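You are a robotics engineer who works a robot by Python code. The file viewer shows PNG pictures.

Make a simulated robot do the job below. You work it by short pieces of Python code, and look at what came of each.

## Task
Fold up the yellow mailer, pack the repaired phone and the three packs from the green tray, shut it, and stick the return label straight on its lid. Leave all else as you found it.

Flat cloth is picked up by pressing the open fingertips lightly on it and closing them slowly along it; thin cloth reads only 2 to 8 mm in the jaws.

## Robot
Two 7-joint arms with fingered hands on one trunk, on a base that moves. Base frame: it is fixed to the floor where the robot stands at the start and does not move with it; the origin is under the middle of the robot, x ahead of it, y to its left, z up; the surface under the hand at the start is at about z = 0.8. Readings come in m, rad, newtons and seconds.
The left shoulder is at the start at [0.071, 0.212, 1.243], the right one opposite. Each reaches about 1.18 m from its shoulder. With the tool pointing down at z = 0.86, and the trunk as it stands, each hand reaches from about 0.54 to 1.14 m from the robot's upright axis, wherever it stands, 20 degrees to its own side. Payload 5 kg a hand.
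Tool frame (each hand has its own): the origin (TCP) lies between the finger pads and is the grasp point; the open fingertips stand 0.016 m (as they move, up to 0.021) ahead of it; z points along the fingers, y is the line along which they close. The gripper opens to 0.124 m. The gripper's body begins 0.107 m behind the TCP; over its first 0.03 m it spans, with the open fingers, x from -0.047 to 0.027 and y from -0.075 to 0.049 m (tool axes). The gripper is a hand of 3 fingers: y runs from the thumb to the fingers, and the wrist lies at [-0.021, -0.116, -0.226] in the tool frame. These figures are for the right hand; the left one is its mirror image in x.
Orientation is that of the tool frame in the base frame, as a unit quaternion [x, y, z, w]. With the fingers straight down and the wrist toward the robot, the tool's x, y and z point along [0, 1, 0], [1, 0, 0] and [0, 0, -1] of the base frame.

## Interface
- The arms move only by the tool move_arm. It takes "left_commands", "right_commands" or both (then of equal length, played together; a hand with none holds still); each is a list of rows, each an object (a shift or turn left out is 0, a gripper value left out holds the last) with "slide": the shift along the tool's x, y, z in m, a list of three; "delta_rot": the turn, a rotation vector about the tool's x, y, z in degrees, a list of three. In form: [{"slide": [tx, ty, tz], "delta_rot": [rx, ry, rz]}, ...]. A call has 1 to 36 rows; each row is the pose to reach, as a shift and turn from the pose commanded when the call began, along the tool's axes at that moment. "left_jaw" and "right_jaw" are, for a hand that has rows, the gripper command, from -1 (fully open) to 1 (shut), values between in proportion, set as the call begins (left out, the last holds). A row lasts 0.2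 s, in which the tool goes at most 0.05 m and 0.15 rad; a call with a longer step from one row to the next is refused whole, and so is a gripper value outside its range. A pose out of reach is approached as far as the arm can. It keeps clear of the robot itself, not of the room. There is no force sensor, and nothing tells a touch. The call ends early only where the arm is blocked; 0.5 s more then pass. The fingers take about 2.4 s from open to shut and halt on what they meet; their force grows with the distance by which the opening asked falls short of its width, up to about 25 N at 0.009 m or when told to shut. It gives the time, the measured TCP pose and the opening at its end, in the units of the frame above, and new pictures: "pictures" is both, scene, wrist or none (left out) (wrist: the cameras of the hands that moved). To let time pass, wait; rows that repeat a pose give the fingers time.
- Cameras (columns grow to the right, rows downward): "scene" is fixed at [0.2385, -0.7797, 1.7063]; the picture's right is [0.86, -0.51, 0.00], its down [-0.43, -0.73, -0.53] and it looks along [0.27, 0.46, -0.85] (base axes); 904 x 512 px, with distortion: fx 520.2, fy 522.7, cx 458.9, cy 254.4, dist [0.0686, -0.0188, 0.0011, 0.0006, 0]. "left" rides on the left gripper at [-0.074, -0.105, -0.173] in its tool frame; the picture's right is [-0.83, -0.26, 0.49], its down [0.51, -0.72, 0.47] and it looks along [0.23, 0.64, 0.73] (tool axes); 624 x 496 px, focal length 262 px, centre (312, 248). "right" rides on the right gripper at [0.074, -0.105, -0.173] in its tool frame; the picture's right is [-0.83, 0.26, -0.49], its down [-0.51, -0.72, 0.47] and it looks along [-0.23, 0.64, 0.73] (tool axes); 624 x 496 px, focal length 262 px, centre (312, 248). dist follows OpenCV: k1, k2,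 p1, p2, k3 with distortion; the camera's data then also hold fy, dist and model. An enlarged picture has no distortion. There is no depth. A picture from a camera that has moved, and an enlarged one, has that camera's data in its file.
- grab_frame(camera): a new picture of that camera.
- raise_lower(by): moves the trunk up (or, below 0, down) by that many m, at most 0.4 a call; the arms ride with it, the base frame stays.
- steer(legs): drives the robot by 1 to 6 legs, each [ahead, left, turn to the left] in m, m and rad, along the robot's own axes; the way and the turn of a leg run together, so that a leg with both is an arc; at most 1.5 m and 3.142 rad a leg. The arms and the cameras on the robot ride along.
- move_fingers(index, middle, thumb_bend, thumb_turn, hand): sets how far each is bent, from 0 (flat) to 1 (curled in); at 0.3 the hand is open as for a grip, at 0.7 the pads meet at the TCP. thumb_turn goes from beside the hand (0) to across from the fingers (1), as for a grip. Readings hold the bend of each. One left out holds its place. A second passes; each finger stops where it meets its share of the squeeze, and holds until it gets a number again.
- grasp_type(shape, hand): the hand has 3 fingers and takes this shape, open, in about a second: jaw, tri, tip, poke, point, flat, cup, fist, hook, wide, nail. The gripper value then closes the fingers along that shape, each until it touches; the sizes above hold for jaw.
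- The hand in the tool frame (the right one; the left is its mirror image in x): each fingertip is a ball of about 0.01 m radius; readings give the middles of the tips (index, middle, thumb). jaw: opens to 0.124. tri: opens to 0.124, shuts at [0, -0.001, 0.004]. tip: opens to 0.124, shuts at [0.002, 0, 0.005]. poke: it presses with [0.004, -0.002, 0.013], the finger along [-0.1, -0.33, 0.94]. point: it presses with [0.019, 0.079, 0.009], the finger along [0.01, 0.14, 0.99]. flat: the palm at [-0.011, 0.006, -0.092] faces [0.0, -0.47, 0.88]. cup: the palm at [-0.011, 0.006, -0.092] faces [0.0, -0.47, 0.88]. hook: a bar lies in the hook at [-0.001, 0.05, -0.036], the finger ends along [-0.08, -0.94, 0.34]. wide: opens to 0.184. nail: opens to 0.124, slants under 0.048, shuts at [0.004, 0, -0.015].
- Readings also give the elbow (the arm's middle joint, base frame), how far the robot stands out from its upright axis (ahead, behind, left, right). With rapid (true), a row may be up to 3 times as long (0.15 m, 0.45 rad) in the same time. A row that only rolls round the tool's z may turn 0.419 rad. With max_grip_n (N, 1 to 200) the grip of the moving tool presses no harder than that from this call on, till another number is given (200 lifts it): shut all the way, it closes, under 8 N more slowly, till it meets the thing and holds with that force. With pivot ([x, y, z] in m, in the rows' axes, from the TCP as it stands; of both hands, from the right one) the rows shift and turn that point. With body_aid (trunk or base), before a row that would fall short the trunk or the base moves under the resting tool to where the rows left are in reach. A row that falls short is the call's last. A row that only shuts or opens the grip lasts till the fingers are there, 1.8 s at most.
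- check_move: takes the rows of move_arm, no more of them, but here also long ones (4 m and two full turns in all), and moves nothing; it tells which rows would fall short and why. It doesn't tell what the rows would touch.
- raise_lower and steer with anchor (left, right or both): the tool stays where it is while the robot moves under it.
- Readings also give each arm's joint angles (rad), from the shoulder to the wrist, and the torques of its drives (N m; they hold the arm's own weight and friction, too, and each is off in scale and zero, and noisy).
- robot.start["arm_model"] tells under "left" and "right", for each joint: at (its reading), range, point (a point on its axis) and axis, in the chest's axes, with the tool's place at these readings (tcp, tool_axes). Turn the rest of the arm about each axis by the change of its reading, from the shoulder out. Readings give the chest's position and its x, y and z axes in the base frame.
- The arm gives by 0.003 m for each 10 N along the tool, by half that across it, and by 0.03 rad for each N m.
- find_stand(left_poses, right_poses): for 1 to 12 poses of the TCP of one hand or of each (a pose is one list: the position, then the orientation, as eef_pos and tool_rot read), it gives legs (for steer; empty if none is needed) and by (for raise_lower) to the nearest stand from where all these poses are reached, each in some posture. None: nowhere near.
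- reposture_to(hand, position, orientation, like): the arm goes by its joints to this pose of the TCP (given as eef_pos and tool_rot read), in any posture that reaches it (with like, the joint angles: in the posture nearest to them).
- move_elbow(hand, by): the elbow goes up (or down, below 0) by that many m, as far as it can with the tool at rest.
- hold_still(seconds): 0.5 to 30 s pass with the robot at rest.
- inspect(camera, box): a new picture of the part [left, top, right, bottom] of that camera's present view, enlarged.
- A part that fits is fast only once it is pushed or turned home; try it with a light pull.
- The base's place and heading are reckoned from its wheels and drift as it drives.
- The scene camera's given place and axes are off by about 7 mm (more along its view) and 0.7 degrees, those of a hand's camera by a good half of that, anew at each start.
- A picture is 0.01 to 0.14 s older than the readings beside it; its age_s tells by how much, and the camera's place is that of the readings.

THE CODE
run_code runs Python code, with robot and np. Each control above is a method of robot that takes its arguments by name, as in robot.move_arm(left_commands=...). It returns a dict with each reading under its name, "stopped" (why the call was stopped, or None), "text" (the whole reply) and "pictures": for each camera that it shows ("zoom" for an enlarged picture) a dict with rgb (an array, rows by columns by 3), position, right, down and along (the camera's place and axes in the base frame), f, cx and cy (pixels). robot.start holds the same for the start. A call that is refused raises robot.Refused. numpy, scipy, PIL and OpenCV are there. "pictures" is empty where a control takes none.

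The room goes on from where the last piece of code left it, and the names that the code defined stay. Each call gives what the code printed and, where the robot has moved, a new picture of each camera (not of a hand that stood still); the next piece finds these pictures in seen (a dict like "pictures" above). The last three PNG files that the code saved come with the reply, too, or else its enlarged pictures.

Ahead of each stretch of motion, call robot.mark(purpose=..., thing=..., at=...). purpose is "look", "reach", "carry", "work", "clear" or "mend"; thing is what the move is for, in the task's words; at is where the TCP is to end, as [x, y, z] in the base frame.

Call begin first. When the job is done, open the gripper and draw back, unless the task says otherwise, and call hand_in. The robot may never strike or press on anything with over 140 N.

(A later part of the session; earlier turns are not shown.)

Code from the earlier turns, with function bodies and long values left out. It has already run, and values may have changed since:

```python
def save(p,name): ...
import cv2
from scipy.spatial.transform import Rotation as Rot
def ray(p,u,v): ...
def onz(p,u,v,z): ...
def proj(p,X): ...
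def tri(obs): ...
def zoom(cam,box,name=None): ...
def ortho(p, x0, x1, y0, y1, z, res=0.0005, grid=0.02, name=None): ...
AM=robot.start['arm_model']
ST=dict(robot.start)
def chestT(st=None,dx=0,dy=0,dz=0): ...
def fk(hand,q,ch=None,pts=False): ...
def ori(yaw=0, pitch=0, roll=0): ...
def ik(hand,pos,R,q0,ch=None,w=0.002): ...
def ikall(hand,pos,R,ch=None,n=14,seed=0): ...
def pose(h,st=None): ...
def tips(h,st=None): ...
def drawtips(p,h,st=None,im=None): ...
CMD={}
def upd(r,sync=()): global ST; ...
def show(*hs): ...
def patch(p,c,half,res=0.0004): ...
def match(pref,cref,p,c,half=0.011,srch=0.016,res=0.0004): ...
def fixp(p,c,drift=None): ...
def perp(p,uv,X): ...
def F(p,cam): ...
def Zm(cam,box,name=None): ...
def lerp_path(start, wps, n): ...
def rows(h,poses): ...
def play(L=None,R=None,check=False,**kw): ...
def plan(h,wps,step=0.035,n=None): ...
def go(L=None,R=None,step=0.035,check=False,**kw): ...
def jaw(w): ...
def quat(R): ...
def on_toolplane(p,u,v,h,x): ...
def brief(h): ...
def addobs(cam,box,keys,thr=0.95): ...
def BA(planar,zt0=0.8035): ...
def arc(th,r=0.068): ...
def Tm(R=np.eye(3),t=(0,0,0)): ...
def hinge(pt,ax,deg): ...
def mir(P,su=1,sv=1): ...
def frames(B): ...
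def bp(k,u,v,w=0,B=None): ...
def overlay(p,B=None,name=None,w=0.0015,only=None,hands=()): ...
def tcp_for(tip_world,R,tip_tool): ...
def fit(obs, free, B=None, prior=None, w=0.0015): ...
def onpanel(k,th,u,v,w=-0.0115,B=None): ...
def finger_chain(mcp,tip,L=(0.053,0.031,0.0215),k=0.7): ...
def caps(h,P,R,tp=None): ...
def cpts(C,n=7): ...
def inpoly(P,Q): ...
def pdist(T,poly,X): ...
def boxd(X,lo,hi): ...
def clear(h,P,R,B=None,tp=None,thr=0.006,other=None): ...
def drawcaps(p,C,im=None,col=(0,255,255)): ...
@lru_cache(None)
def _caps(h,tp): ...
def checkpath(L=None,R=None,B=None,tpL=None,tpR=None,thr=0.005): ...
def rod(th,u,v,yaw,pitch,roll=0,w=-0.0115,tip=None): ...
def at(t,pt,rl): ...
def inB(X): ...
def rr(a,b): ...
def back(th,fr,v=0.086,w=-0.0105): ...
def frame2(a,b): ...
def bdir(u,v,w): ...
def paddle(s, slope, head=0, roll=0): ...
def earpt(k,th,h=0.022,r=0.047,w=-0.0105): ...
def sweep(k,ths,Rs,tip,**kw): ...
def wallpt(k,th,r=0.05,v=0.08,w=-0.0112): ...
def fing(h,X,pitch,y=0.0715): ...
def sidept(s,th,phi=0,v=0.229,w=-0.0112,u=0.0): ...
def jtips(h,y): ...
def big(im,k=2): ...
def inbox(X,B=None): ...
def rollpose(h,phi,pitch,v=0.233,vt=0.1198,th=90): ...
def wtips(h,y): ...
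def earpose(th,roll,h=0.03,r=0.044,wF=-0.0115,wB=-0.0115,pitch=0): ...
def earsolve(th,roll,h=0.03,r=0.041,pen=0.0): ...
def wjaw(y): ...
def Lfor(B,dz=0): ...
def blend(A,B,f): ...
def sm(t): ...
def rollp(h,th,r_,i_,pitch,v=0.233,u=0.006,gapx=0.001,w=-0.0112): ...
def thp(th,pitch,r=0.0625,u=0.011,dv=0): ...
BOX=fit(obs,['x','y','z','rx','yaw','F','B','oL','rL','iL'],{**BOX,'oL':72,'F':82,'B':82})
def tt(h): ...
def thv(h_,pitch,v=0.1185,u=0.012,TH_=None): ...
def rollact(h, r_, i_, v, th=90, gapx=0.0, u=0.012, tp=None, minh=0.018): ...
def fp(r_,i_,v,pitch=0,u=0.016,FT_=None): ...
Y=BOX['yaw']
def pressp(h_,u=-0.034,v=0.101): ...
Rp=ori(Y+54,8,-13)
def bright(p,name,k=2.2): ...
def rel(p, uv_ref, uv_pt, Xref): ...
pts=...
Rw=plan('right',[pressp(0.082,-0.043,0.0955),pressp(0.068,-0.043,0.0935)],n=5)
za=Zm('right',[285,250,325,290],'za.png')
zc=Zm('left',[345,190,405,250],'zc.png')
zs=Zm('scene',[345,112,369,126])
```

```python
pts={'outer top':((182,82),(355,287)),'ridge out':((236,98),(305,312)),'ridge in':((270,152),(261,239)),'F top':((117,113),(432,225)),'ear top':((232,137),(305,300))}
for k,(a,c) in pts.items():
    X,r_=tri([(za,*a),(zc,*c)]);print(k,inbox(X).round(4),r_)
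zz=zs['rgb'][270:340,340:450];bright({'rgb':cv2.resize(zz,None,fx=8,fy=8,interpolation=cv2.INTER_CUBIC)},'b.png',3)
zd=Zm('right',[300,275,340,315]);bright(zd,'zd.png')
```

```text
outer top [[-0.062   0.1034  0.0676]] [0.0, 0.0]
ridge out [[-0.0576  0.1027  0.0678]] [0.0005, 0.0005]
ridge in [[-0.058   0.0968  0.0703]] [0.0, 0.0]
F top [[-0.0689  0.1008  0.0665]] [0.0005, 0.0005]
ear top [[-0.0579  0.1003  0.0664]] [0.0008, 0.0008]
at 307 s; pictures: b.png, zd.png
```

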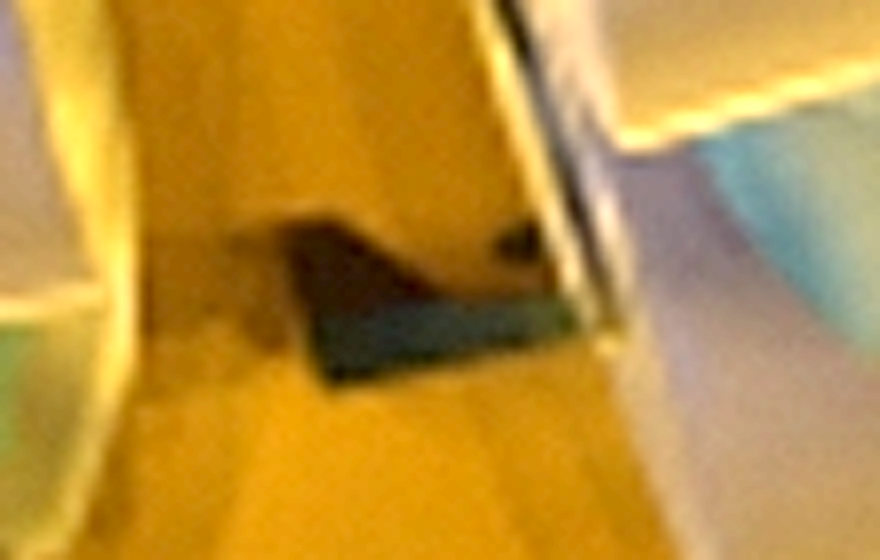

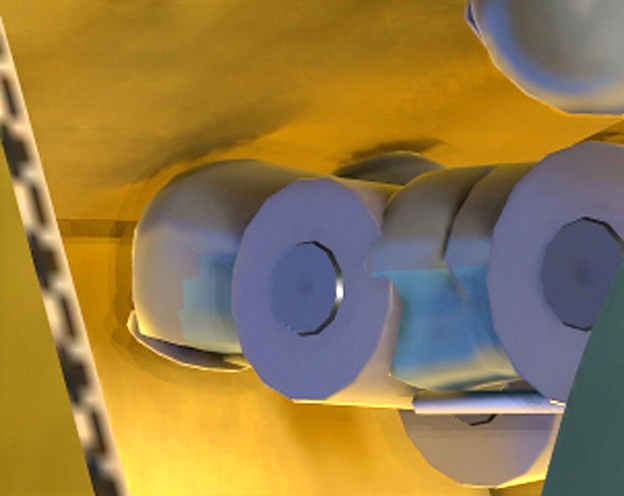

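```python
pr=F(robot.grab_frame(camera='right')['pictures']['right'],'right'); pl=F(robot.grab_frame(camera='left')['pictures']['left'],'left')
zr2=Zm('right',[230,240,480,496]); zl2=Zm('left',[250,130,450,330])
B1={**BOX,'F':84,'B':82,'oL':90,'rL':67,'iL':113}; d=bdir(0.001,-0.004,0);B1['x']+=d[0];B1['y']+=d[1]
overlay(zr2,B1,'a.png',w=0,only=['base','F','B','lid','oL','eBR','eFR']);overlay(zl2,B1,'b.png',w=0,only=['base','F','B','lid','oL','rL'])
zs2=Zm('scene',[320,20,420,190]);overlay(zs2,B1,'c.png',w=0,only=['B','lid','tuck','dR','dL','eBR'])
```

```text
at 307 s; pictures: a.png, b.png, c.png
```

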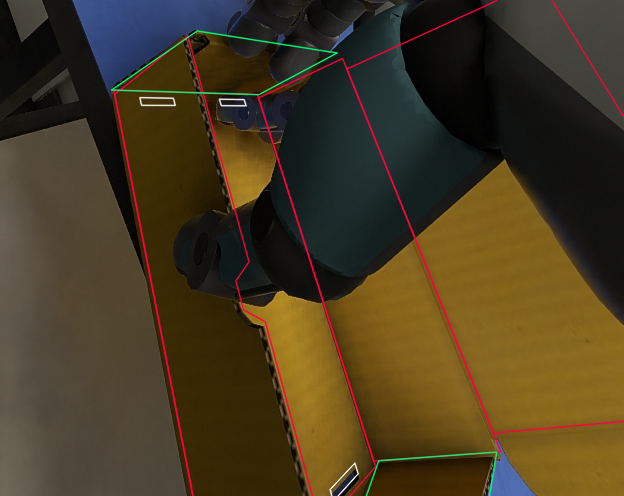

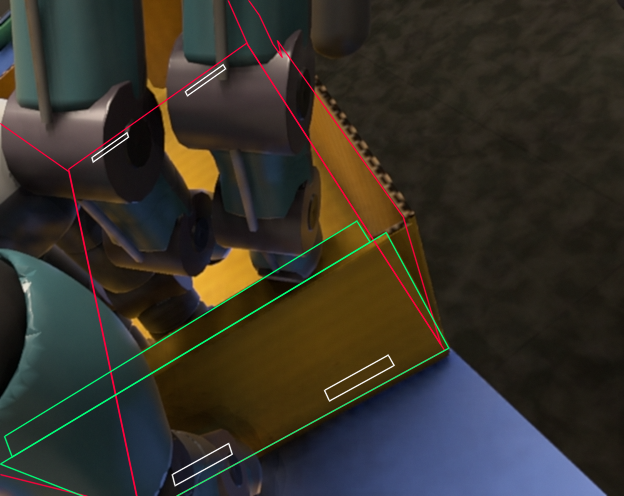

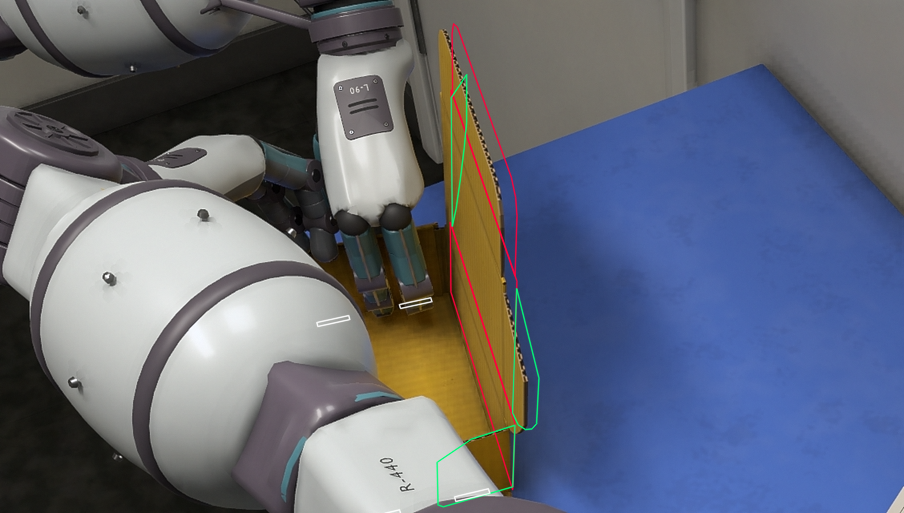

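```python
BOX={**B1,'F':83,'B':83,'lid':1.5,'eBR':84,'eFR':84}
Rs=ori(Y,0,66)
def sq(v,h=0.043,u=0.001,R=None): 
    R=Rs if R is None else R
    return (tcp_for(bp('base',u,v,h),R,[0,0,0.004]),R)
w=[(pressp(0.105,-0.052,0.085)[0],Rp),(bp('base',-0.085,-0.04,0.135),ori(Y+42,3,25)),(bp('base',-0.04,-0.15,0.10),ori(Y+22,0,62)),sq(-0.165,0.066,0.0)]
Rw=plan('right',w,step=0.033);print(len(Rw))
def qpath(h,path,q=None,every=1):
    q=np.array(ST[h+'_joint angles'] if q is None else q)
    for i,(P,R) in enumerate(path):
        o=ik(h,P,R,q)
        q=np.array(o[0] if isinstance(o,tuple) else o)
        if i%every==0 or i==len(path)-1: print(i,np.round(q,2), np.round(o[1],4) if isinstance(o,tuple) else '')
    return q
for i,(P,R) in enumerate(Rw):
    y=min(0.096,0.045+max(0,i)*0.006)
    o=clear('right',P,R,BOX,wtips('right',y),0.008,caps('left',*pose('left'),tt('left')))
    if o: print(i,o)
qpath('right',Rw,every=2)
play(R=Rw+plan('right',[sq(-0.096)],n=1)[:0],check=True);
```

```text
20
0 {'idx3~rL': 7.8, 'idx3~iL': 7.8, 'mid2~other': 7.5}
1 {'mid2~other': 6.4, 'mid3~other': 6.5}
2 {'mid2~other': 4.0, 'mid3~other': 3.5}
3 {'mid2~other': 5.3, 'mid3~other': 3.1}
4 {'mid3~other': 4.8}
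14 {'idx2~dR': 7.7, 'mid2~dR': 1.3, 'mid3~dR': 2.5}
15 {'idx2~dR': -3.1, 'idx3~dR': -1.9, 'mid2~dR': 5.8, 'mid3~dR': 0.8}
16 {'idx2~dR': -0.4, 'idx3~dR': -9.2}
17 {'idx3~dR': 6.2}
0 [ 1.76  0.43 -1.7   2.27  0.42 -1.4   1.12] 0.0
2 [ 1.76  0.5  -1.64  2.32  0.49 -1.37  1.16] 0.0
4 [ 1.73  0.61 -1.58  2.35  0.58 -1.25  1.21] 0.0
6 [ 1.68  0.74 -1.51  2.38  0.67 -1.1   1.27] 0.0
8 [ 1.62  0.88 -1.46  2.39  0.77 -0.92  1.31] 0.0
10 [ 1.5   1.04 -1.43  2.37  0.76 -0.66  1.37] 0.0
12 [ 1.38  1.15 -1.4   2.33  0.75 -0.4   1.45] 0.0
14 [ 1.24  1.23 -1.35  2.27  0.75 -0.17  1.54] 0.0
16 [ 0.78  1.17 -0.9   2.28  0.42 -0.26  1.81] 0.0
18 [ 0.53  1.06 -0.66  2.28  0.23 -0.35  1.93] 0.0
19 [ 0.46  1.01 -0.59  2.28  0.16 -0.39  1.96] 0.0
every row is in reach
right fingertips at the last pose, as now bent (base frame): [[0.455, -0.101, 0.875], [0.451, -0.11, 0.852], [0.363, -0.085, 0.868]]
at 307 s; pictures: scene
```

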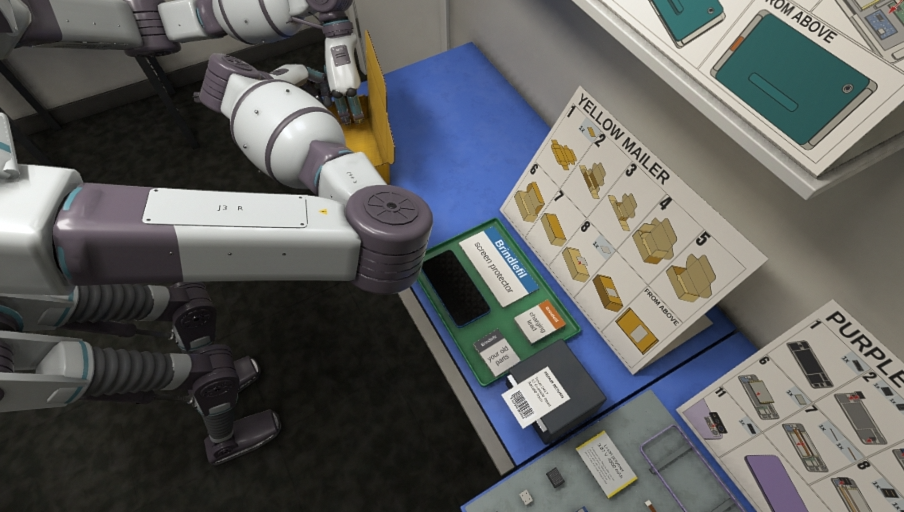

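```python
w=[(pressp(0.10,-0.056,0.088)[0],Rp),(bp('base',-0.11,-0.03,0.13),ori(Y+42,3,25)),(bp('base',-0.065,-0.155,0.092),ori(Y+24,0,62)),sq(-0.16,0.064,-0.005,ori(Y+4,0,66)),sq(-0.13,0.052),sq(-0.096)]
Rw=plan('right',w,step=0.032);print(len(Rw))
for i,(P,R) in enumerate(Rw):
    y=min(0.096,0.045+max(0,i-3)*0.007)
    o=clear('right',P,R,BOX,wtips('right',y),0.008,caps('left',*pose('left'),tt('left')))
    if o: print(i,o)
qpath('right',Rw,every=3)
play(R=Rw,check=True);
```

```text
22
0 {'idx3~rL': 6.2, 'idx3~iL': 6.2}
16 {'idx2~dR': 6.7, 'idx3~dR': 3.5}
17 {'idx3~dR': 6.5}
0 [ 1.76  0.42 -1.7   2.27  0.42 -1.41  1.13] 0.0
3 [ 1.73  0.53 -1.62  2.34  0.51 -1.33  1.2 ] 0.0
6 [ 1.66  0.7  -1.53  2.4   0.63 -1.15  1.3 ] 0.0
9 [ 1.55  0.92 -1.45  2.43  0.7  -0.86  1.38] 0.0
12 [ 1.37  1.15 -1.42  2.37  0.7  -0.43  1.46] 0.0
15 [ 1.02  1.23 -1.17  2.28  0.59 -0.16  1.65] 0.0
18 [ 0.54  1.05 -0.67  2.26  0.25 -0.32  1.9 ] 0.0
21 [ 0.55  0.83 -0.69  2.23  0.13 -0.49  1.88] 0.0
every row is in reach
right fingertips at the last pose, as now bent (base frame): [[0.472, -0.034, 0.852], [0.468, -0.043, 0.829], [0.379, -0.018, 0.845]]
at 307 s; pictures: scene
```

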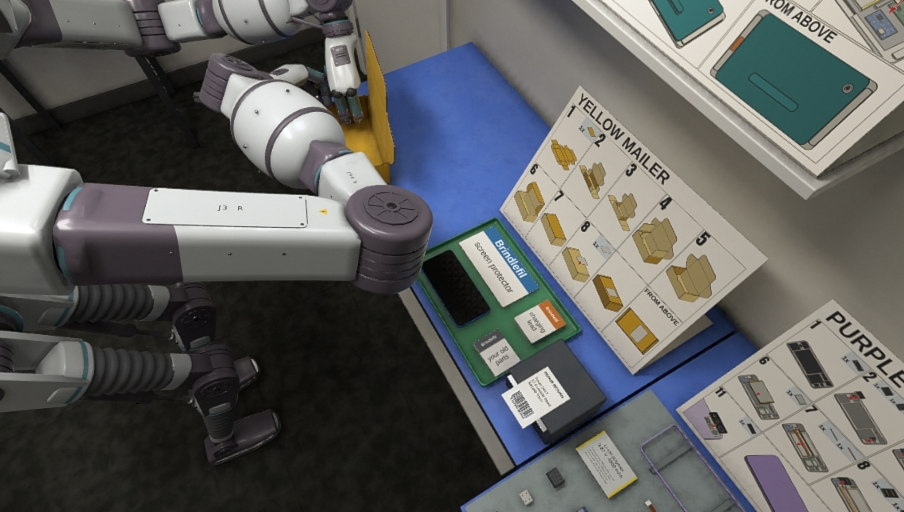

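```python
w=[(pressp(0.10,-0.056,0.088)[0],Rp),(bp('base',-0.11,-0.03,0.13),ori(Y+42,3,25)),(bp('base',-0.068,-0.165,0.092),ori(Y+24,0,62)),sq(-0.168,0.064,-0.005,ori(Y+4,0,66)),sq(-0.13,0.052),sq(-0.096)]
Rw=plan('right',w,step=0.032)
robot.mark(purpose='mend',thing='yellow mailer',at=Rw[-1][0].tolist())
play(R=Rw[:4]); play(R=Rw[4:],right_jaw=wjaw(0.096),max_grip_n=14)
show(); print(inbox(tips('right')).round(4),inbox(tips('left')).round(4))
zc=Zm('left',[345,190,405,250],'zc.png')
zs2=Zm('scene',[300,60,440,220]);overlay(zs2,BOX,'c.png',w=0,only=['B','F','eBR','eFR','oR'],hands=('right',))
```

```text
left pos [0.4836 0.1637 0.8244] err mm [-0.7  0.  -1.3] rot err [0.3 0.3 0.1] gap 0.0153 bend [0.67, 0.7, 0.66, 1.0]
   tips [[0.4724, 0.154, 0.8189], [0.4977, 0.1501, 0.819], [0.4862, 0.1793, 0.8215]] 
   tool tips [[-0.0087, 0.012, 0.0055], [0.0169, 0.0101, 0.0053], [-0.001, -0.0158, 0.003]] 
   q [1.08, 0.698, -0.627, 1.768, 1.503, -1.569, -1.08] tq [35.43, 7.85, 14.96, 9.02, 1.89, 1.2, -0.25] elbow [0.1661, 0.4991, 0.946]
right pos [ 0.4247 -0.0314  0.8437] err mm [ 0.8 -0.5 -2.9] rot err [ 0.1 -0.1  0.3] gap 0.1725 bend [0.19, 0.19, 0.0, 1.0]
   tips [[0.5155, -0.0604, 0.857], [0.5137, -0.0689, 0.8329], [0.327, -0.0228, 0.8496]] 
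   tool tips [[0.0087, 0.0949, -0.0131], [-0.0169, 0.095, -0.0113], [0.0002, -0.0972, -0.0142]] 
   q [0.564, 0.855, -0.717, 2.225, 0.096, -0.475, 1.934] tq [16.34, 16.21, 12.62, 14.06, -0.71, 1.22, 0.11] elbow [-0.0171, -0.5554, 0.9156]
[[ 0.0968 -0.1079  0.055 ]
 [ 0.097  -0.1166  0.0309]
 [-0.0953 -0.1135  0.0476]] [[0.0067 0.0914 0.0169]
 [0.0324 0.0932 0.017 ]
 [0.0145 0.1192 0.0195]]
at 312 s; pictures: scene, right, zc.png, c.png
```

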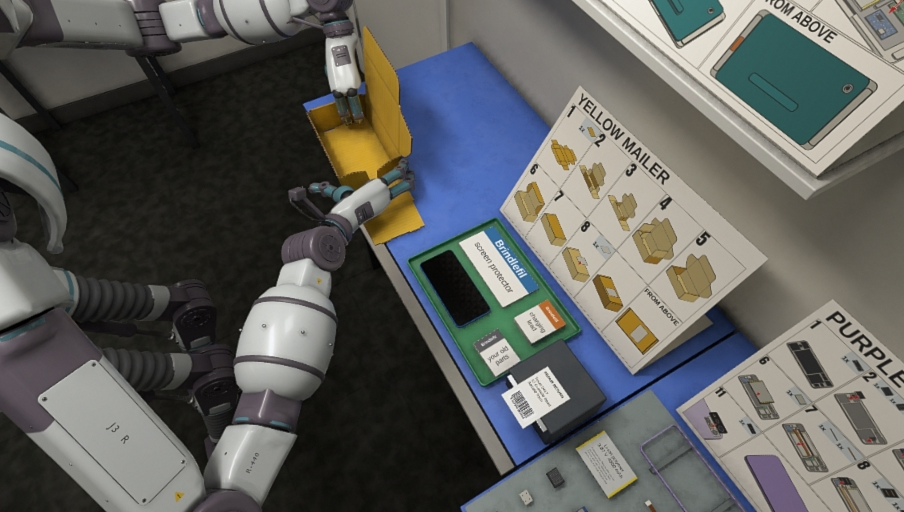

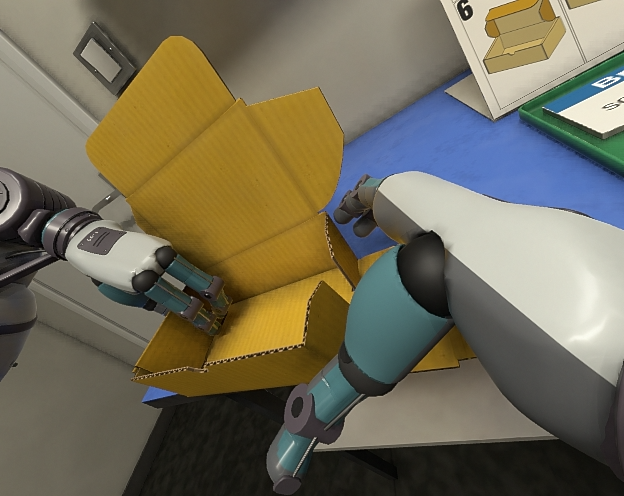

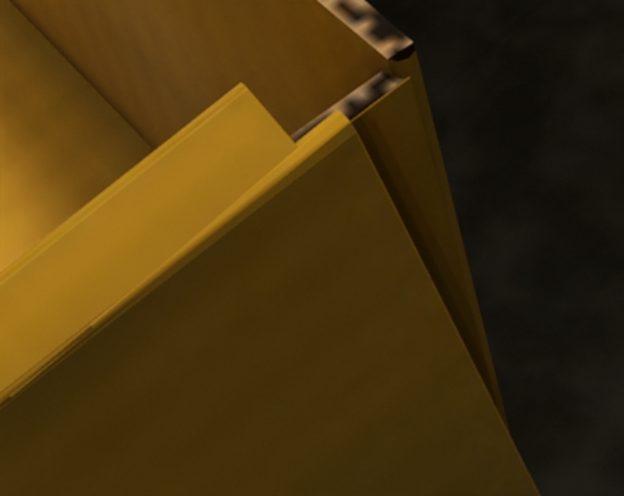

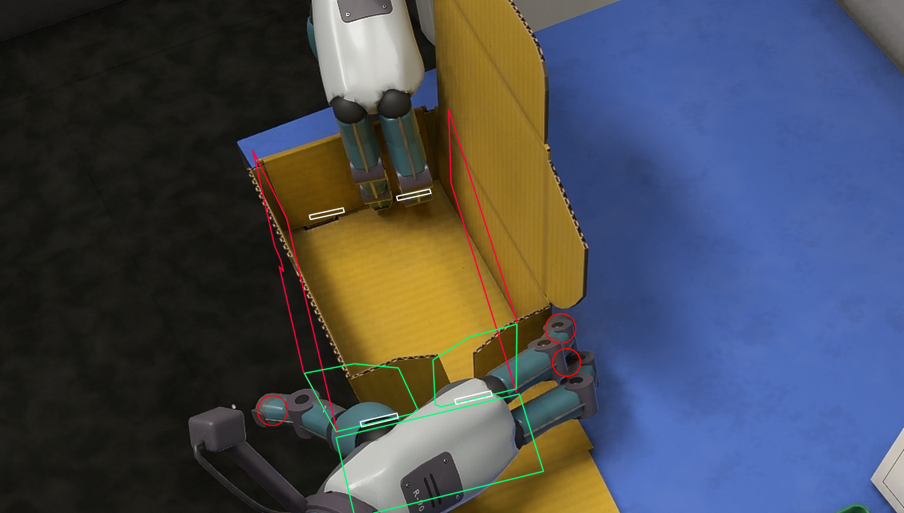

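```python
zs2=Zm('scene',[300,70,430,200],'a.png');zr2=Zm('right',[110,180,380,410],'b.png');zl2=Zm('left',[250,100,450,330],'c.png')
```

```text
at 312 s; pictures: a.png, b.png, c.png
```

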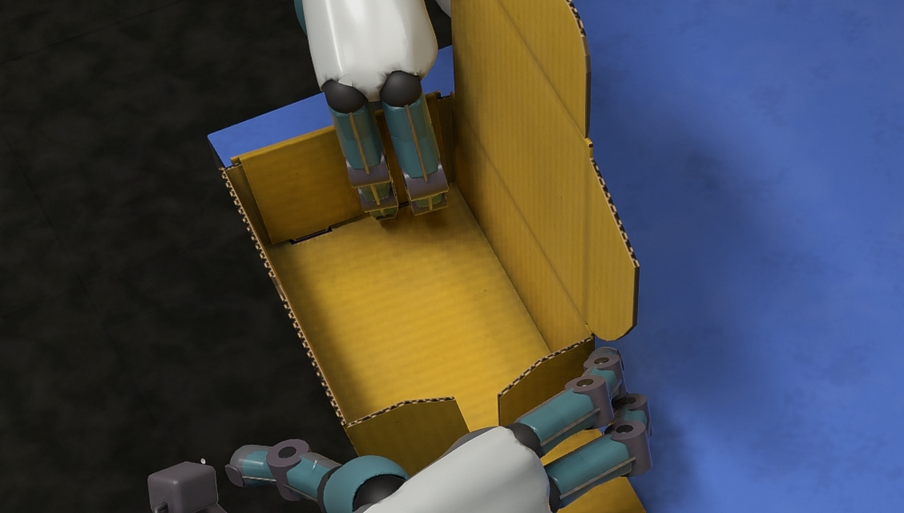

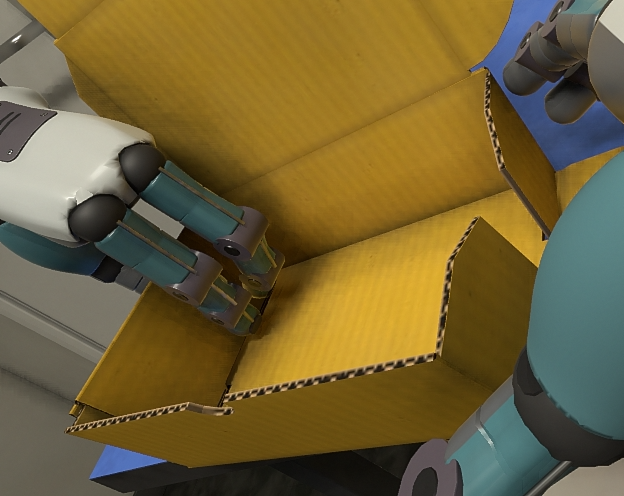

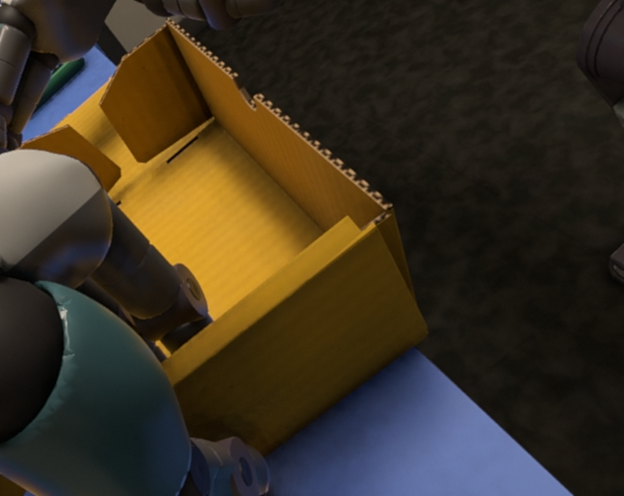

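```python
obs=[(zs2,'F',-0.1295,0.105,224,169,0),(zs2,'F',-0.1295,-0.105,347,425,0),(zs2,'B',0.1295,-0.105,592,338,0),(zs2,'oL',-0.063,0.1765,235,158,0),
(zr2,'F',-0.1295,0.105,68,430,0),(zr2,'F',-0.1295,-0.105,438,358,0),(zr2,'B',0.1295,-0.105,487,70,0),(zr2,'F',-0.0615,0.105,188,466,-0.0015),(zr2,'oL',-0.063,0.1765,77,402,0),
(zl2,'F',-0.1295,0.105,390,208,0),(zl2,'F',-0.1295,-0.105,170,22,0),(zl2,'oL',-0.063,0.1765,375,225,0),(zl2,'oL',-0.063,0.1075,427,336,-0.0015),(zl2,'base',-0.06,-0.104,214,118,0.0015)]
B1=fit(obs,['x','y','yaw','F','B','oL'])
overlay(zs2,B1,'a.png',w=0,only=['base','B','F','oL','eBR','eFR','oR']);overlay(zr2,B1,'b.png',w=0,only=['base','B','F','oL','eBR','eFR']);overlay(zl2,B1,'c.png',w=0,only=['base','F','oL','eBR','eFR'])
print(inbox(tips('right'),B1).round(4),inbox(tips('left'),B1).round(4))
```

```text
{'x': 0.4543, 'y': 0.0611, 'yaw': -4.3341, 'F': 82.3617, 'B': 84.5993, 'oL': 91.0921} res mm [3.  2.8 2.  2.  1.5 1.4 1.7 3.1 3.7 1.6 3.5 3.1 1.2 1.6]
[[ 0.0702 -0.1165  0.055 ]
 [ 0.069  -0.1252  0.0309]
 [-0.1205 -0.0933  0.0476]] [[0.011  0.094  0.0169]
 [0.0366 0.0919 0.017 ]
 [0.0229 0.1203 0.0195]]
at 312 s; pictures: a.png, b.png, c.png
```

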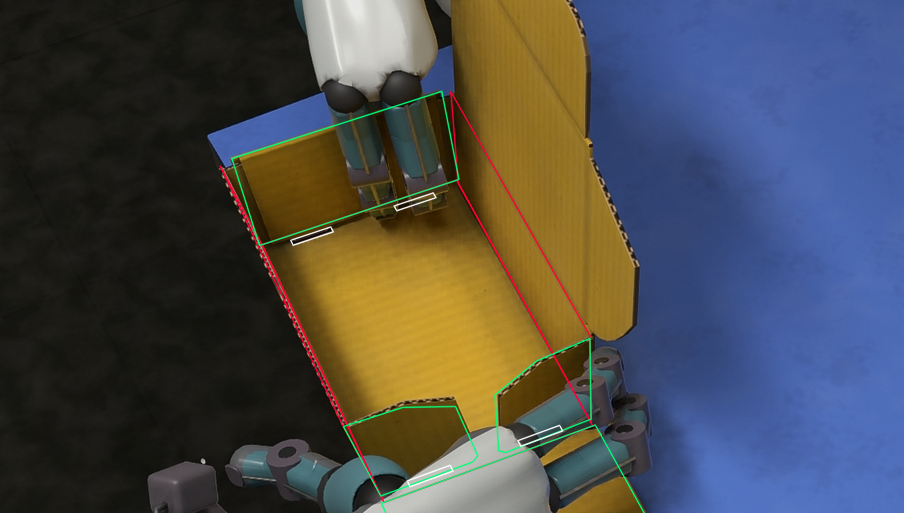

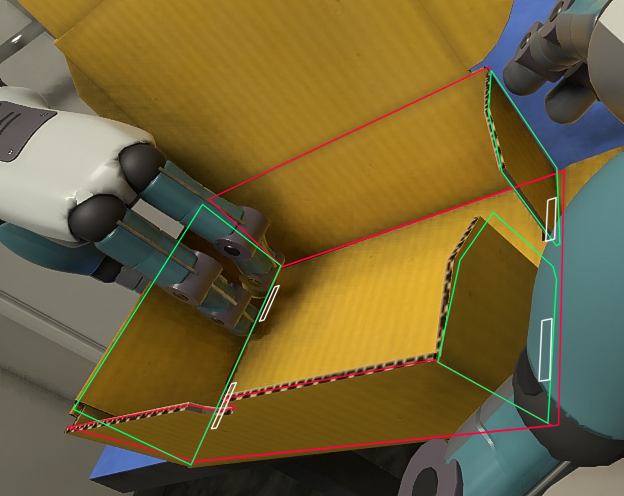

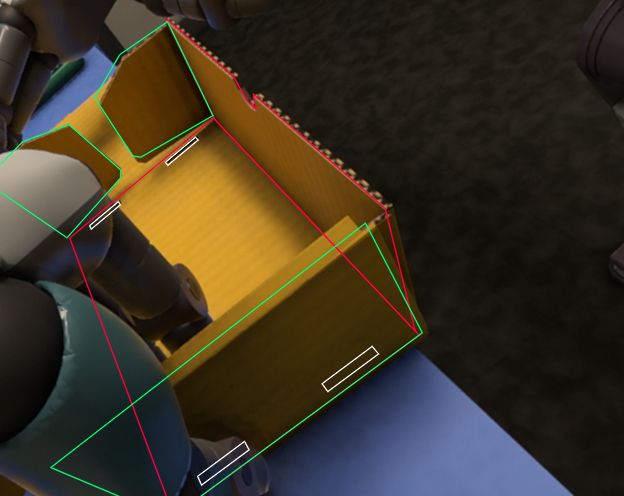

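```python
BOX={**B1,'oL':90,'eFR':90,'eBR':86};Y=BOX['yaw'];Rs=ori(Y,0,66)
Rw=plan('right',[sq(-0.103,0.044,-0.004),sq(-0.092,0.044,0.0)],n=4)
for i,(P,R) in enumerate(Rw):
    o=clear('right',P,R,BOX,tt('right'),0.006)
    if o: print(i,o)
robot.mark(purpose='mend',thing='yellow mailer',at=Rw[-1][0].tolist())
play(R=Rw)
play(R=[Rw[-1]],right_jaw=wjaw(0.0715),max_grip_n=16)
show(); print(inbox(tips('right')).round(4),inbox(tips('left')).round(4))
zs2=Zm('scene',[300,70,430,200],'a.png');zr2=Zm('right',[110,180,380,410],'b.png');zl2=Zm('left',[250,100,450,330],'c.png')
```

```text
0 {'idx3~B': 2.6, 'idx3~eBR': 2.6, 'idx3~dR': 5.5}
left pos [0.4835 0.1639 0.8244] err mm [-0.8  0.2 -1.3] rot err [0.3 0.3 0.1] gap 0.016 bend [0.67, 0.7, 0.66, 1.0]
   tips [[0.4723, 0.1542, 0.8189], [0.4976, 0.1503, 0.819], [0.4861, 0.1795, 0.8215]] 
   tool tips [[-0.0087, 0.012, 0.0055], [0.0169, 0.0101, 0.0053], [-0.001, -0.0158, 0.003]] 
   q [1.08, 0.698, -0.625, 1.768, 1.504, -1.569, -1.08] tq [36.71, 6.65, 13.54, 9.27, 2.03, 0.91, -0.36] elbow [0.1678, 0.5021, 0.9498]
right pos [ 0.4477 -0.0365  0.8463] err mm [ 0.6 -2.3 -1.3] rot err [ 0.3 -0.2  0. ] gap 0.1374 bend [0.3, 0.3, 0.05, 1.0]
   tips [[0.5167, -0.0352, 0.8519], [0.5205, -0.0443, 0.8298], [0.3642, -0.0342, 0.8484]] 
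   tool tips [[0.0075, 0.0687, 0.0038], [-0.0163, 0.0731, 0.0046], [0.0006, -0.0834, -0.0046]] 
   q [0.803, 0.955, -0.911, 2.128, 0.325, -0.305, 1.838] tq [21.67, 17.39, 13.38, 12.64, -0.62, 1.5, 0.08] elbow [0.0413, -0.5842, 0.9686]
[[ 0.0695 -0.0913  0.0499]
 [ 0.074  -0.1001  0.0278]
 [-0.0826 -0.1019  0.0464]] [[0.0109 0.0942 0.0169]
 [0.0365 0.0921 0.017 ]
 [0.0228 0.1205 0.0195]]
at 315 s; pictures: scene, right, a.png, b.png, c.png
```

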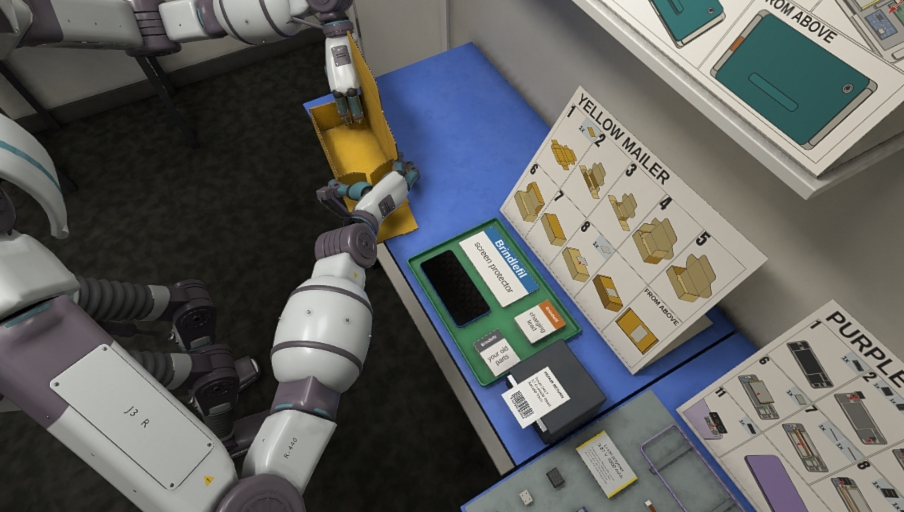

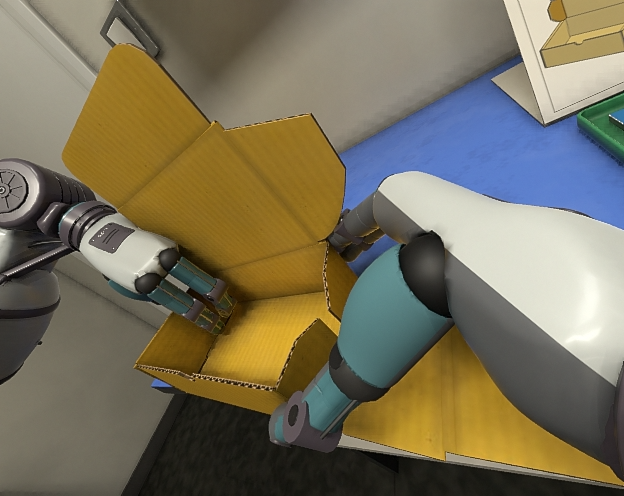

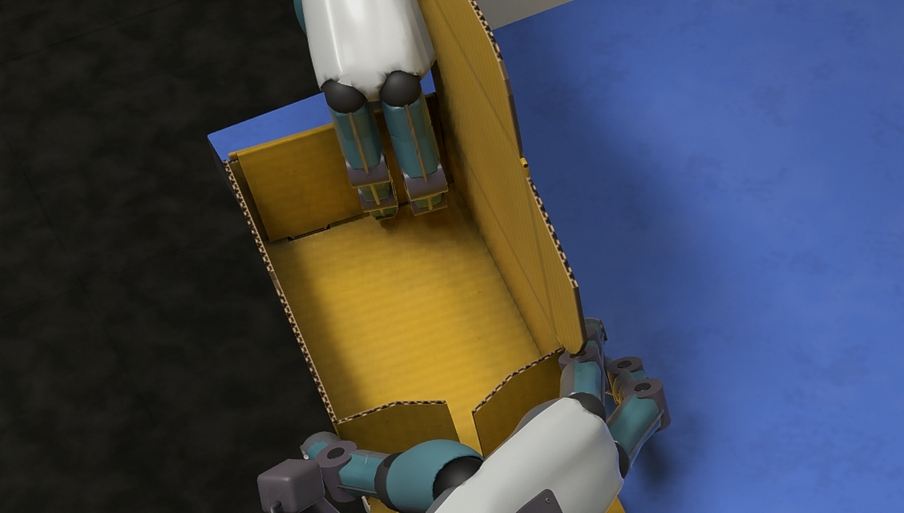

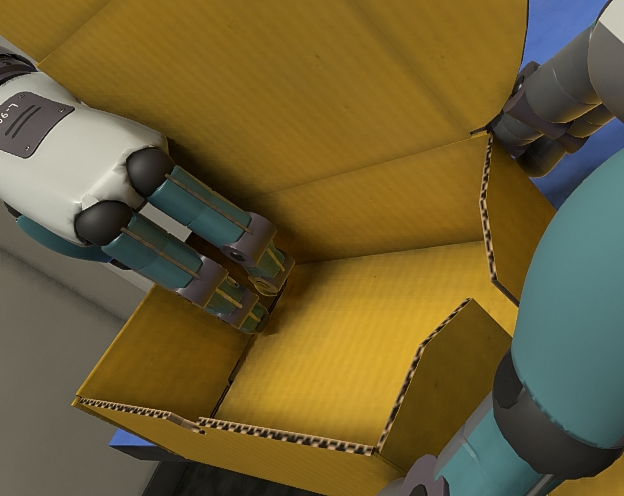

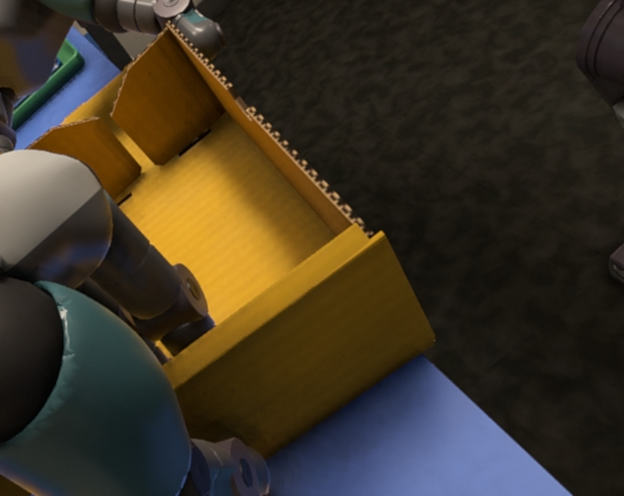

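```python
obs=[(zs2,'F',-0.1295,0.105,227,163,0),(zs2,'F',-0.1295,-0.105,338,422,0),(zs2,'B',0.1295,-0.105,561,349,0),(zs2,'oL',-0.063,0.1765,231,155,0),
(zr2,'F',-0.1295,0.105,80,400,0),(zr2,'F',-0.1295,-0.105,377,452,0),(zr2,'B',0.1295,-0.105,490,133,0),(zr2,'oL',-0.063,0.1765,75,402,0),
(zl2,'F',-0.1295,-0.105,170,25,0),(zl2,'oL',-0.063,0.1765,381,233,0),(zl2,'oL',-0.063,0.1075,435,341,-0.0015),(zl2,'base',-0.06,-0.104,226,112,0.0015)]
B1=fit(obs,['x','y','yaw','F','B'])
print(AM['right']['range'])
BOX={**B1,'rL':65,'iL':115};Y=BOX['yaw']
def Rtw(al,roll,tw): return ori(Y+al,0,roll)@Rot.from_euler('z',-tw,degrees=True).as_matrix()
def press2(h_,R,u=-0.035,v=0.1005,y=0.0715): return (tcp_for(bp('base',u,v,h_),R,wtips('right',y)[1]),R)
for al,roll,tw in [(0,66,30),(0,60,40),(10,60,40),(20,55,45),(20,66,30),(30,55,45),(30,45,60)]:
    R=Rtw(al,roll,tw);n=R[2];P,_=press2(0.078,R)
    q,e=ik('right',P,R,ST['right_joint angles'])
    print((al,roll,tw),'nail',round(0.0085*n[1]+0.009*n[2]-0.0057*abs(n[0]),4),clear('right',P,R,BOX,wtips('right',0.0715),0.012,caps('left',*pose('left'),tt('left'))),q.round(2),round(e,4))
```

```text
{'x': 0.4495, 'y': 0.0624, 'yaw': -6.5922, 'F': 90.0385, 'B': 91.408} res mm [4.7 2.1 1.  2.  1.5 3.3 0.3 1.5 3.8 2.  1.8 0.9]
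[[-1.15192, 2.96706], [-0.40143, 2.56563], [-2.56563, 2.56563], [0.03491, 2.51327], [-2.86234, 2.86234], [-2.00713, 2.00713], [-3.00197, 3.00197]]
(0, 66, 30) nail -0.0043 {'mid3~eFL': 2.6, 'mid3~oL': -0.4, 'mid2~rL': 11.7, 'mid3~rL': -5.4, 'mid2~iL': 11.7, 'mid3~iL': -5.4} [ 0.64  0.57 -0.94  2.16 -0.16 -0.29  1.53] 0.0
(0, 60, 40) nail -0.0035 {'mid3~eFL': 2.6, 'mid3~oL': -0.4, 'mid3~rL': -5.4, 'mid3~iL': -5.4} [ 0.76  0.64 -1.04  2.14 -0.15 -0.25  1.45] 0.0
(10, 60, 40) nail -0.0035 {'palm~F': 4.2, 'wrist~F': 10.4, 'mid3~eFL': 2.6, 'mid3~oL': -0.4, 'idx3~rL': 11.2, 'mid3~rL': -5.4, 'idx3~iL': 11.2, 'mid3~iL': -5.4, 'wrist~eFR': 10.9} [ 0.98  0.73 -1.21  2.08 -0.02 -0.07  1.47] 0.0
(20, 55, 45) nail -0.0035 {'th1~F': 1.4, 'th1b~F': 4.8, 'palm~F': -2.0, 'wrist~F': -5.6, 'mid3~eFL': 2.6, 'idx3~oL': 11.6, 'mid3~oL': -0.4, 'idx3~rL': 8.7, 'mid3~rL': -5.4, 'idx3~iL': 8.7, 'mid3~iL': -5.4, 'palm~eFR': -1.4, 'wrist~eFR': -4.3} [ 1.31  0.78 -1.49  1.99 -0.09  0.14  1.61] 0.0
(20, 66, 30) nail -0.0043 {'palm~F': -8.1, 'wrist~F': -5.7, 'mid3~eFL': 2.6, 'mid3~oL': -0.4, 'mid3~rL': -5.4, 'mid3~iL': -5.4, 'palm~eFR': -2.9, 'wrist~eFR': -5.0} [ 1.11  0.76 -1.33  2.02  0.07  0.06  1.64] 0.0
(30, 55, 45) nail -0.0035 {'th1~F': -18.8, 'th1b~F': -15.9, 'th2~F': -3.7, 'mid3~eFL': 2.6, 'mid3~oL': -0.4, 'idx3~rL': 8.6, 'mid3~rL': -5.4, 'idx3~iL': 8.6, 'mid3~iL': -5.4, 'palm~eFR': 3.3, 'wrist~eFR': -0.9, 'wrist~eBR': 11.7, 'mid1~other': 10.8, 'mid2~other': 10.9} [ 1.42  0.75 -1.55  1.87 -0.23  0.37  1.8 ] 0.0
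(30, 45, 60) nail -0.0032 {'th2~base': 6.1, 'th3~base': -8.0, 'idx3~F': 7.2, 'th1~F': 5.8, 'th1b~F': 3.0, 'th2~F': -9.3, 'th3~F': -11.6, 'wrist~lid': 10.0, 'idx3~eFL': 10.3, 'mid3~eFL': 2.6, 'idx3~oL': 8.5, 'mid3~oL': -0.4, 'idx3~rL': 3.6, 'mid3~rL': -5.4, 'idx3~iL': 3.6, 'mid3~iL': -5.4, 'wrist~dR': -5.4, 'wrist2~dR': -18.6, 'th3~table': 10.1, 'mid1~other': 7.3, 'mid2~other': 7.8} [ 1.52  0.72 -1.6   1.81 -0.43  0.5   1.77] 0.0
at 315 s; pictures: none, as the robot has not moved
```

```python
robot.mark(purpose='work',thing='yellow mailer',at=CMD['left'][0].tolist())
play(L=[CMD['left']],left_jaw=1.0,max_grip_n=200); show('left')
Rq=Rtw(0,60,40);yq=0.085
P0,R0_=CMD['right']
w=[(P0+bdir(0,-0.036,0.008),R0_),(P0+bdir(-0.06,-0.05,0.022),Rtw(0,64,12)),press2(0.10,Rq,-0.02,-0.10,yq),press2(0.108,Rq,-0.036,0.05,yq),press2(0.098,Rq,-0.036,0.095,yq)]
Rw=plan('right',w,step=0.033);print(len(Rw))
for i,(P,R) in enumerate(Rw):
    o=clear('right',P,R,BOX,wtips('right',yq),0.008,caps('left',*pose('left'),tt('left')))
    if o: print(i,o)
qpath('right',Rw,every=3);play(R=Rw,check=True);
```

```text
left pos [0.485  0.1652 0.8247] err mm [ 0.7  1.5 -1. ] rot err [0.3 0.3 0.2] gap 0.0033 bend [0.7, 0.71, 0.67, 1.0]
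   tips [[0.4742, 0.1571, 0.8192], [0.4979, 0.1533, 0.8208], [0.4885, 0.1796, 0.8206]] 
   tool tips [[-0.0087, 0.0103, 0.0055], [0.0153, 0.0087, 0.0038], [0.0002, -0.0148, 0.0041]] 
   q [1.08, 0.698, -0.625, 1.768, 1.503, -1.569, -1.08] tq [34.77, 5.65, 12.32, 10.87, 2.77, 0.93, -0.11] elbow [0.1678, 0.5021, 0.9498]
15
2 {'idx2~dR': 3.8, 'idx3~dR': -3.1}
0 [ 0.8   1.01 -0.91  2.14  0.34 -0.28  1.85] 0.0
3 [ 0.52  1.06 -0.69  2.26  0.13 -0.18  1.8 ] 0.0
6 [ 0.49  1.04 -0.7   2.24 -0.04 -0.01  1.64] 0.0
9 [ 0.6   0.93 -0.84  2.24 -0.13 -0.05  1.54] 0.0
12 [ 0.72  0.75 -0.99  2.23 -0.15 -0.23  1.48] 0.0
14 [ 0.75  0.65 -1.04  2.18 -0.17 -0.27  1.45] 0.0
every row is in reach
right fingertips at the last pose, as now bent (base frame): [[0.396, 0.174, 0.902], [0.409, 0.163, 0.885], [0.287, 0.133, 0.818]]
at 316 s; pictures: scene, right, left
```

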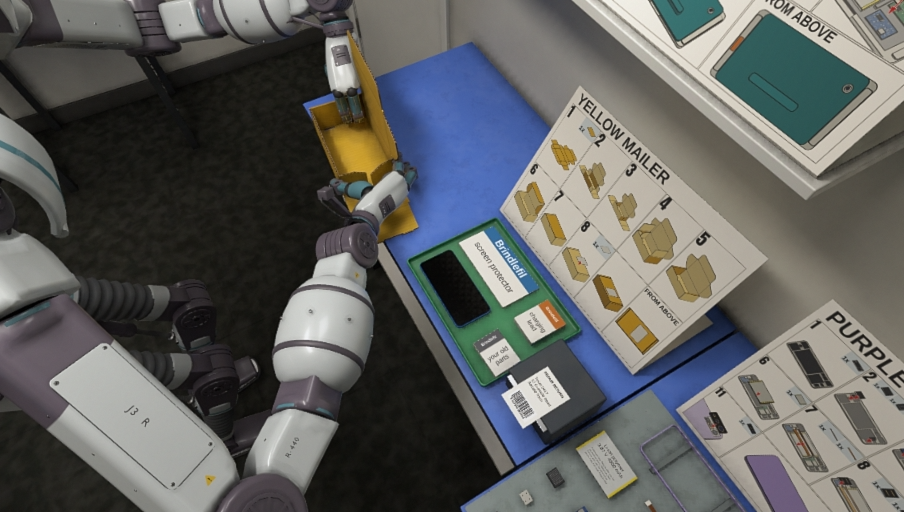

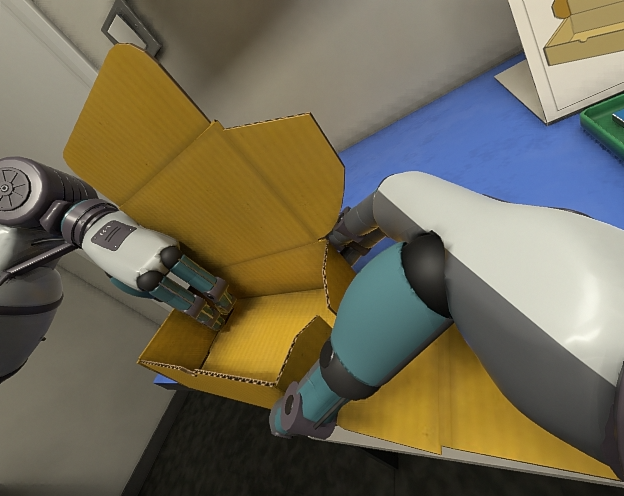

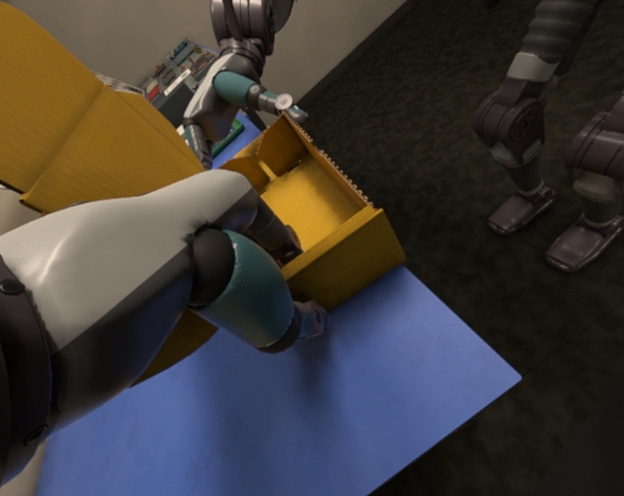

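```python
zs=Zm('scene',[318,120,348,138]);bright(zs,'zs0.png')
w=[(P0+bdir(0,-0.040,0.000),R0_),(P0+bdir(-0.065,-0.058,0.008),Rtw(0,66,2)),press2(0.10,Rq,-0.02,-0.11,yq),press2(0.108,Rq,-0.036,0.04,yq),press2(0.102,Rq,-0.036,0.08,yq)]
Rw=plan('right',w,step=0.031);print(len(Rw))
bad=False
for i,(P,R) in enumerate(Rw):
    o=clear('right',P,R,BOX,wtips('right',yq),0.007,caps('left',*pose('left'),tt('left')))
    if o: print(i,o); bad|=min(o.values())<2
if not bad:
    robot.mark(purpose='reach',thing='yellow mailer',at=Rw[-1][0].tolist())
    play(R=[CMD['right']],right_jaw=wjaw(0.088),max_grip_n=200)
    play(R=Rw); show('right')
    zs2=Zm('scene',[300,70,430,200],'a.png');zl2=Zm('left',[290,150,430,290],'c.png')
```

```text
17
right pos [0.348  0.1353 0.864 ] err mm [ 2.  -0.8 -1.7] rot err [ 0.1  0.1 -0. ] gap 0.1545 bend [0.23, 0.23, 0.0, 1.0]
   tips [[0.4118, 0.1539, 0.9216], [0.4272, 0.1439, 0.9044], [0.2771, 0.1091, 0.8188]] 
   tool tips [[0.0089, 0.0872, -0.0064], [-0.0162, 0.0877, -0.0049], [0.0001, -0.0878, -0.007]] 
   q [0.752, 0.688, -1.038, 2.192, -0.211, -0.262, 1.522] tq [18.61, 8.81, 10.88, 15.43, -0.65, 1.25, 0.15] elbow [0.0507, -0.4923, 0.8738]
at 322 s; pictures: scene, right, zs0.png, a.png, c.png
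```

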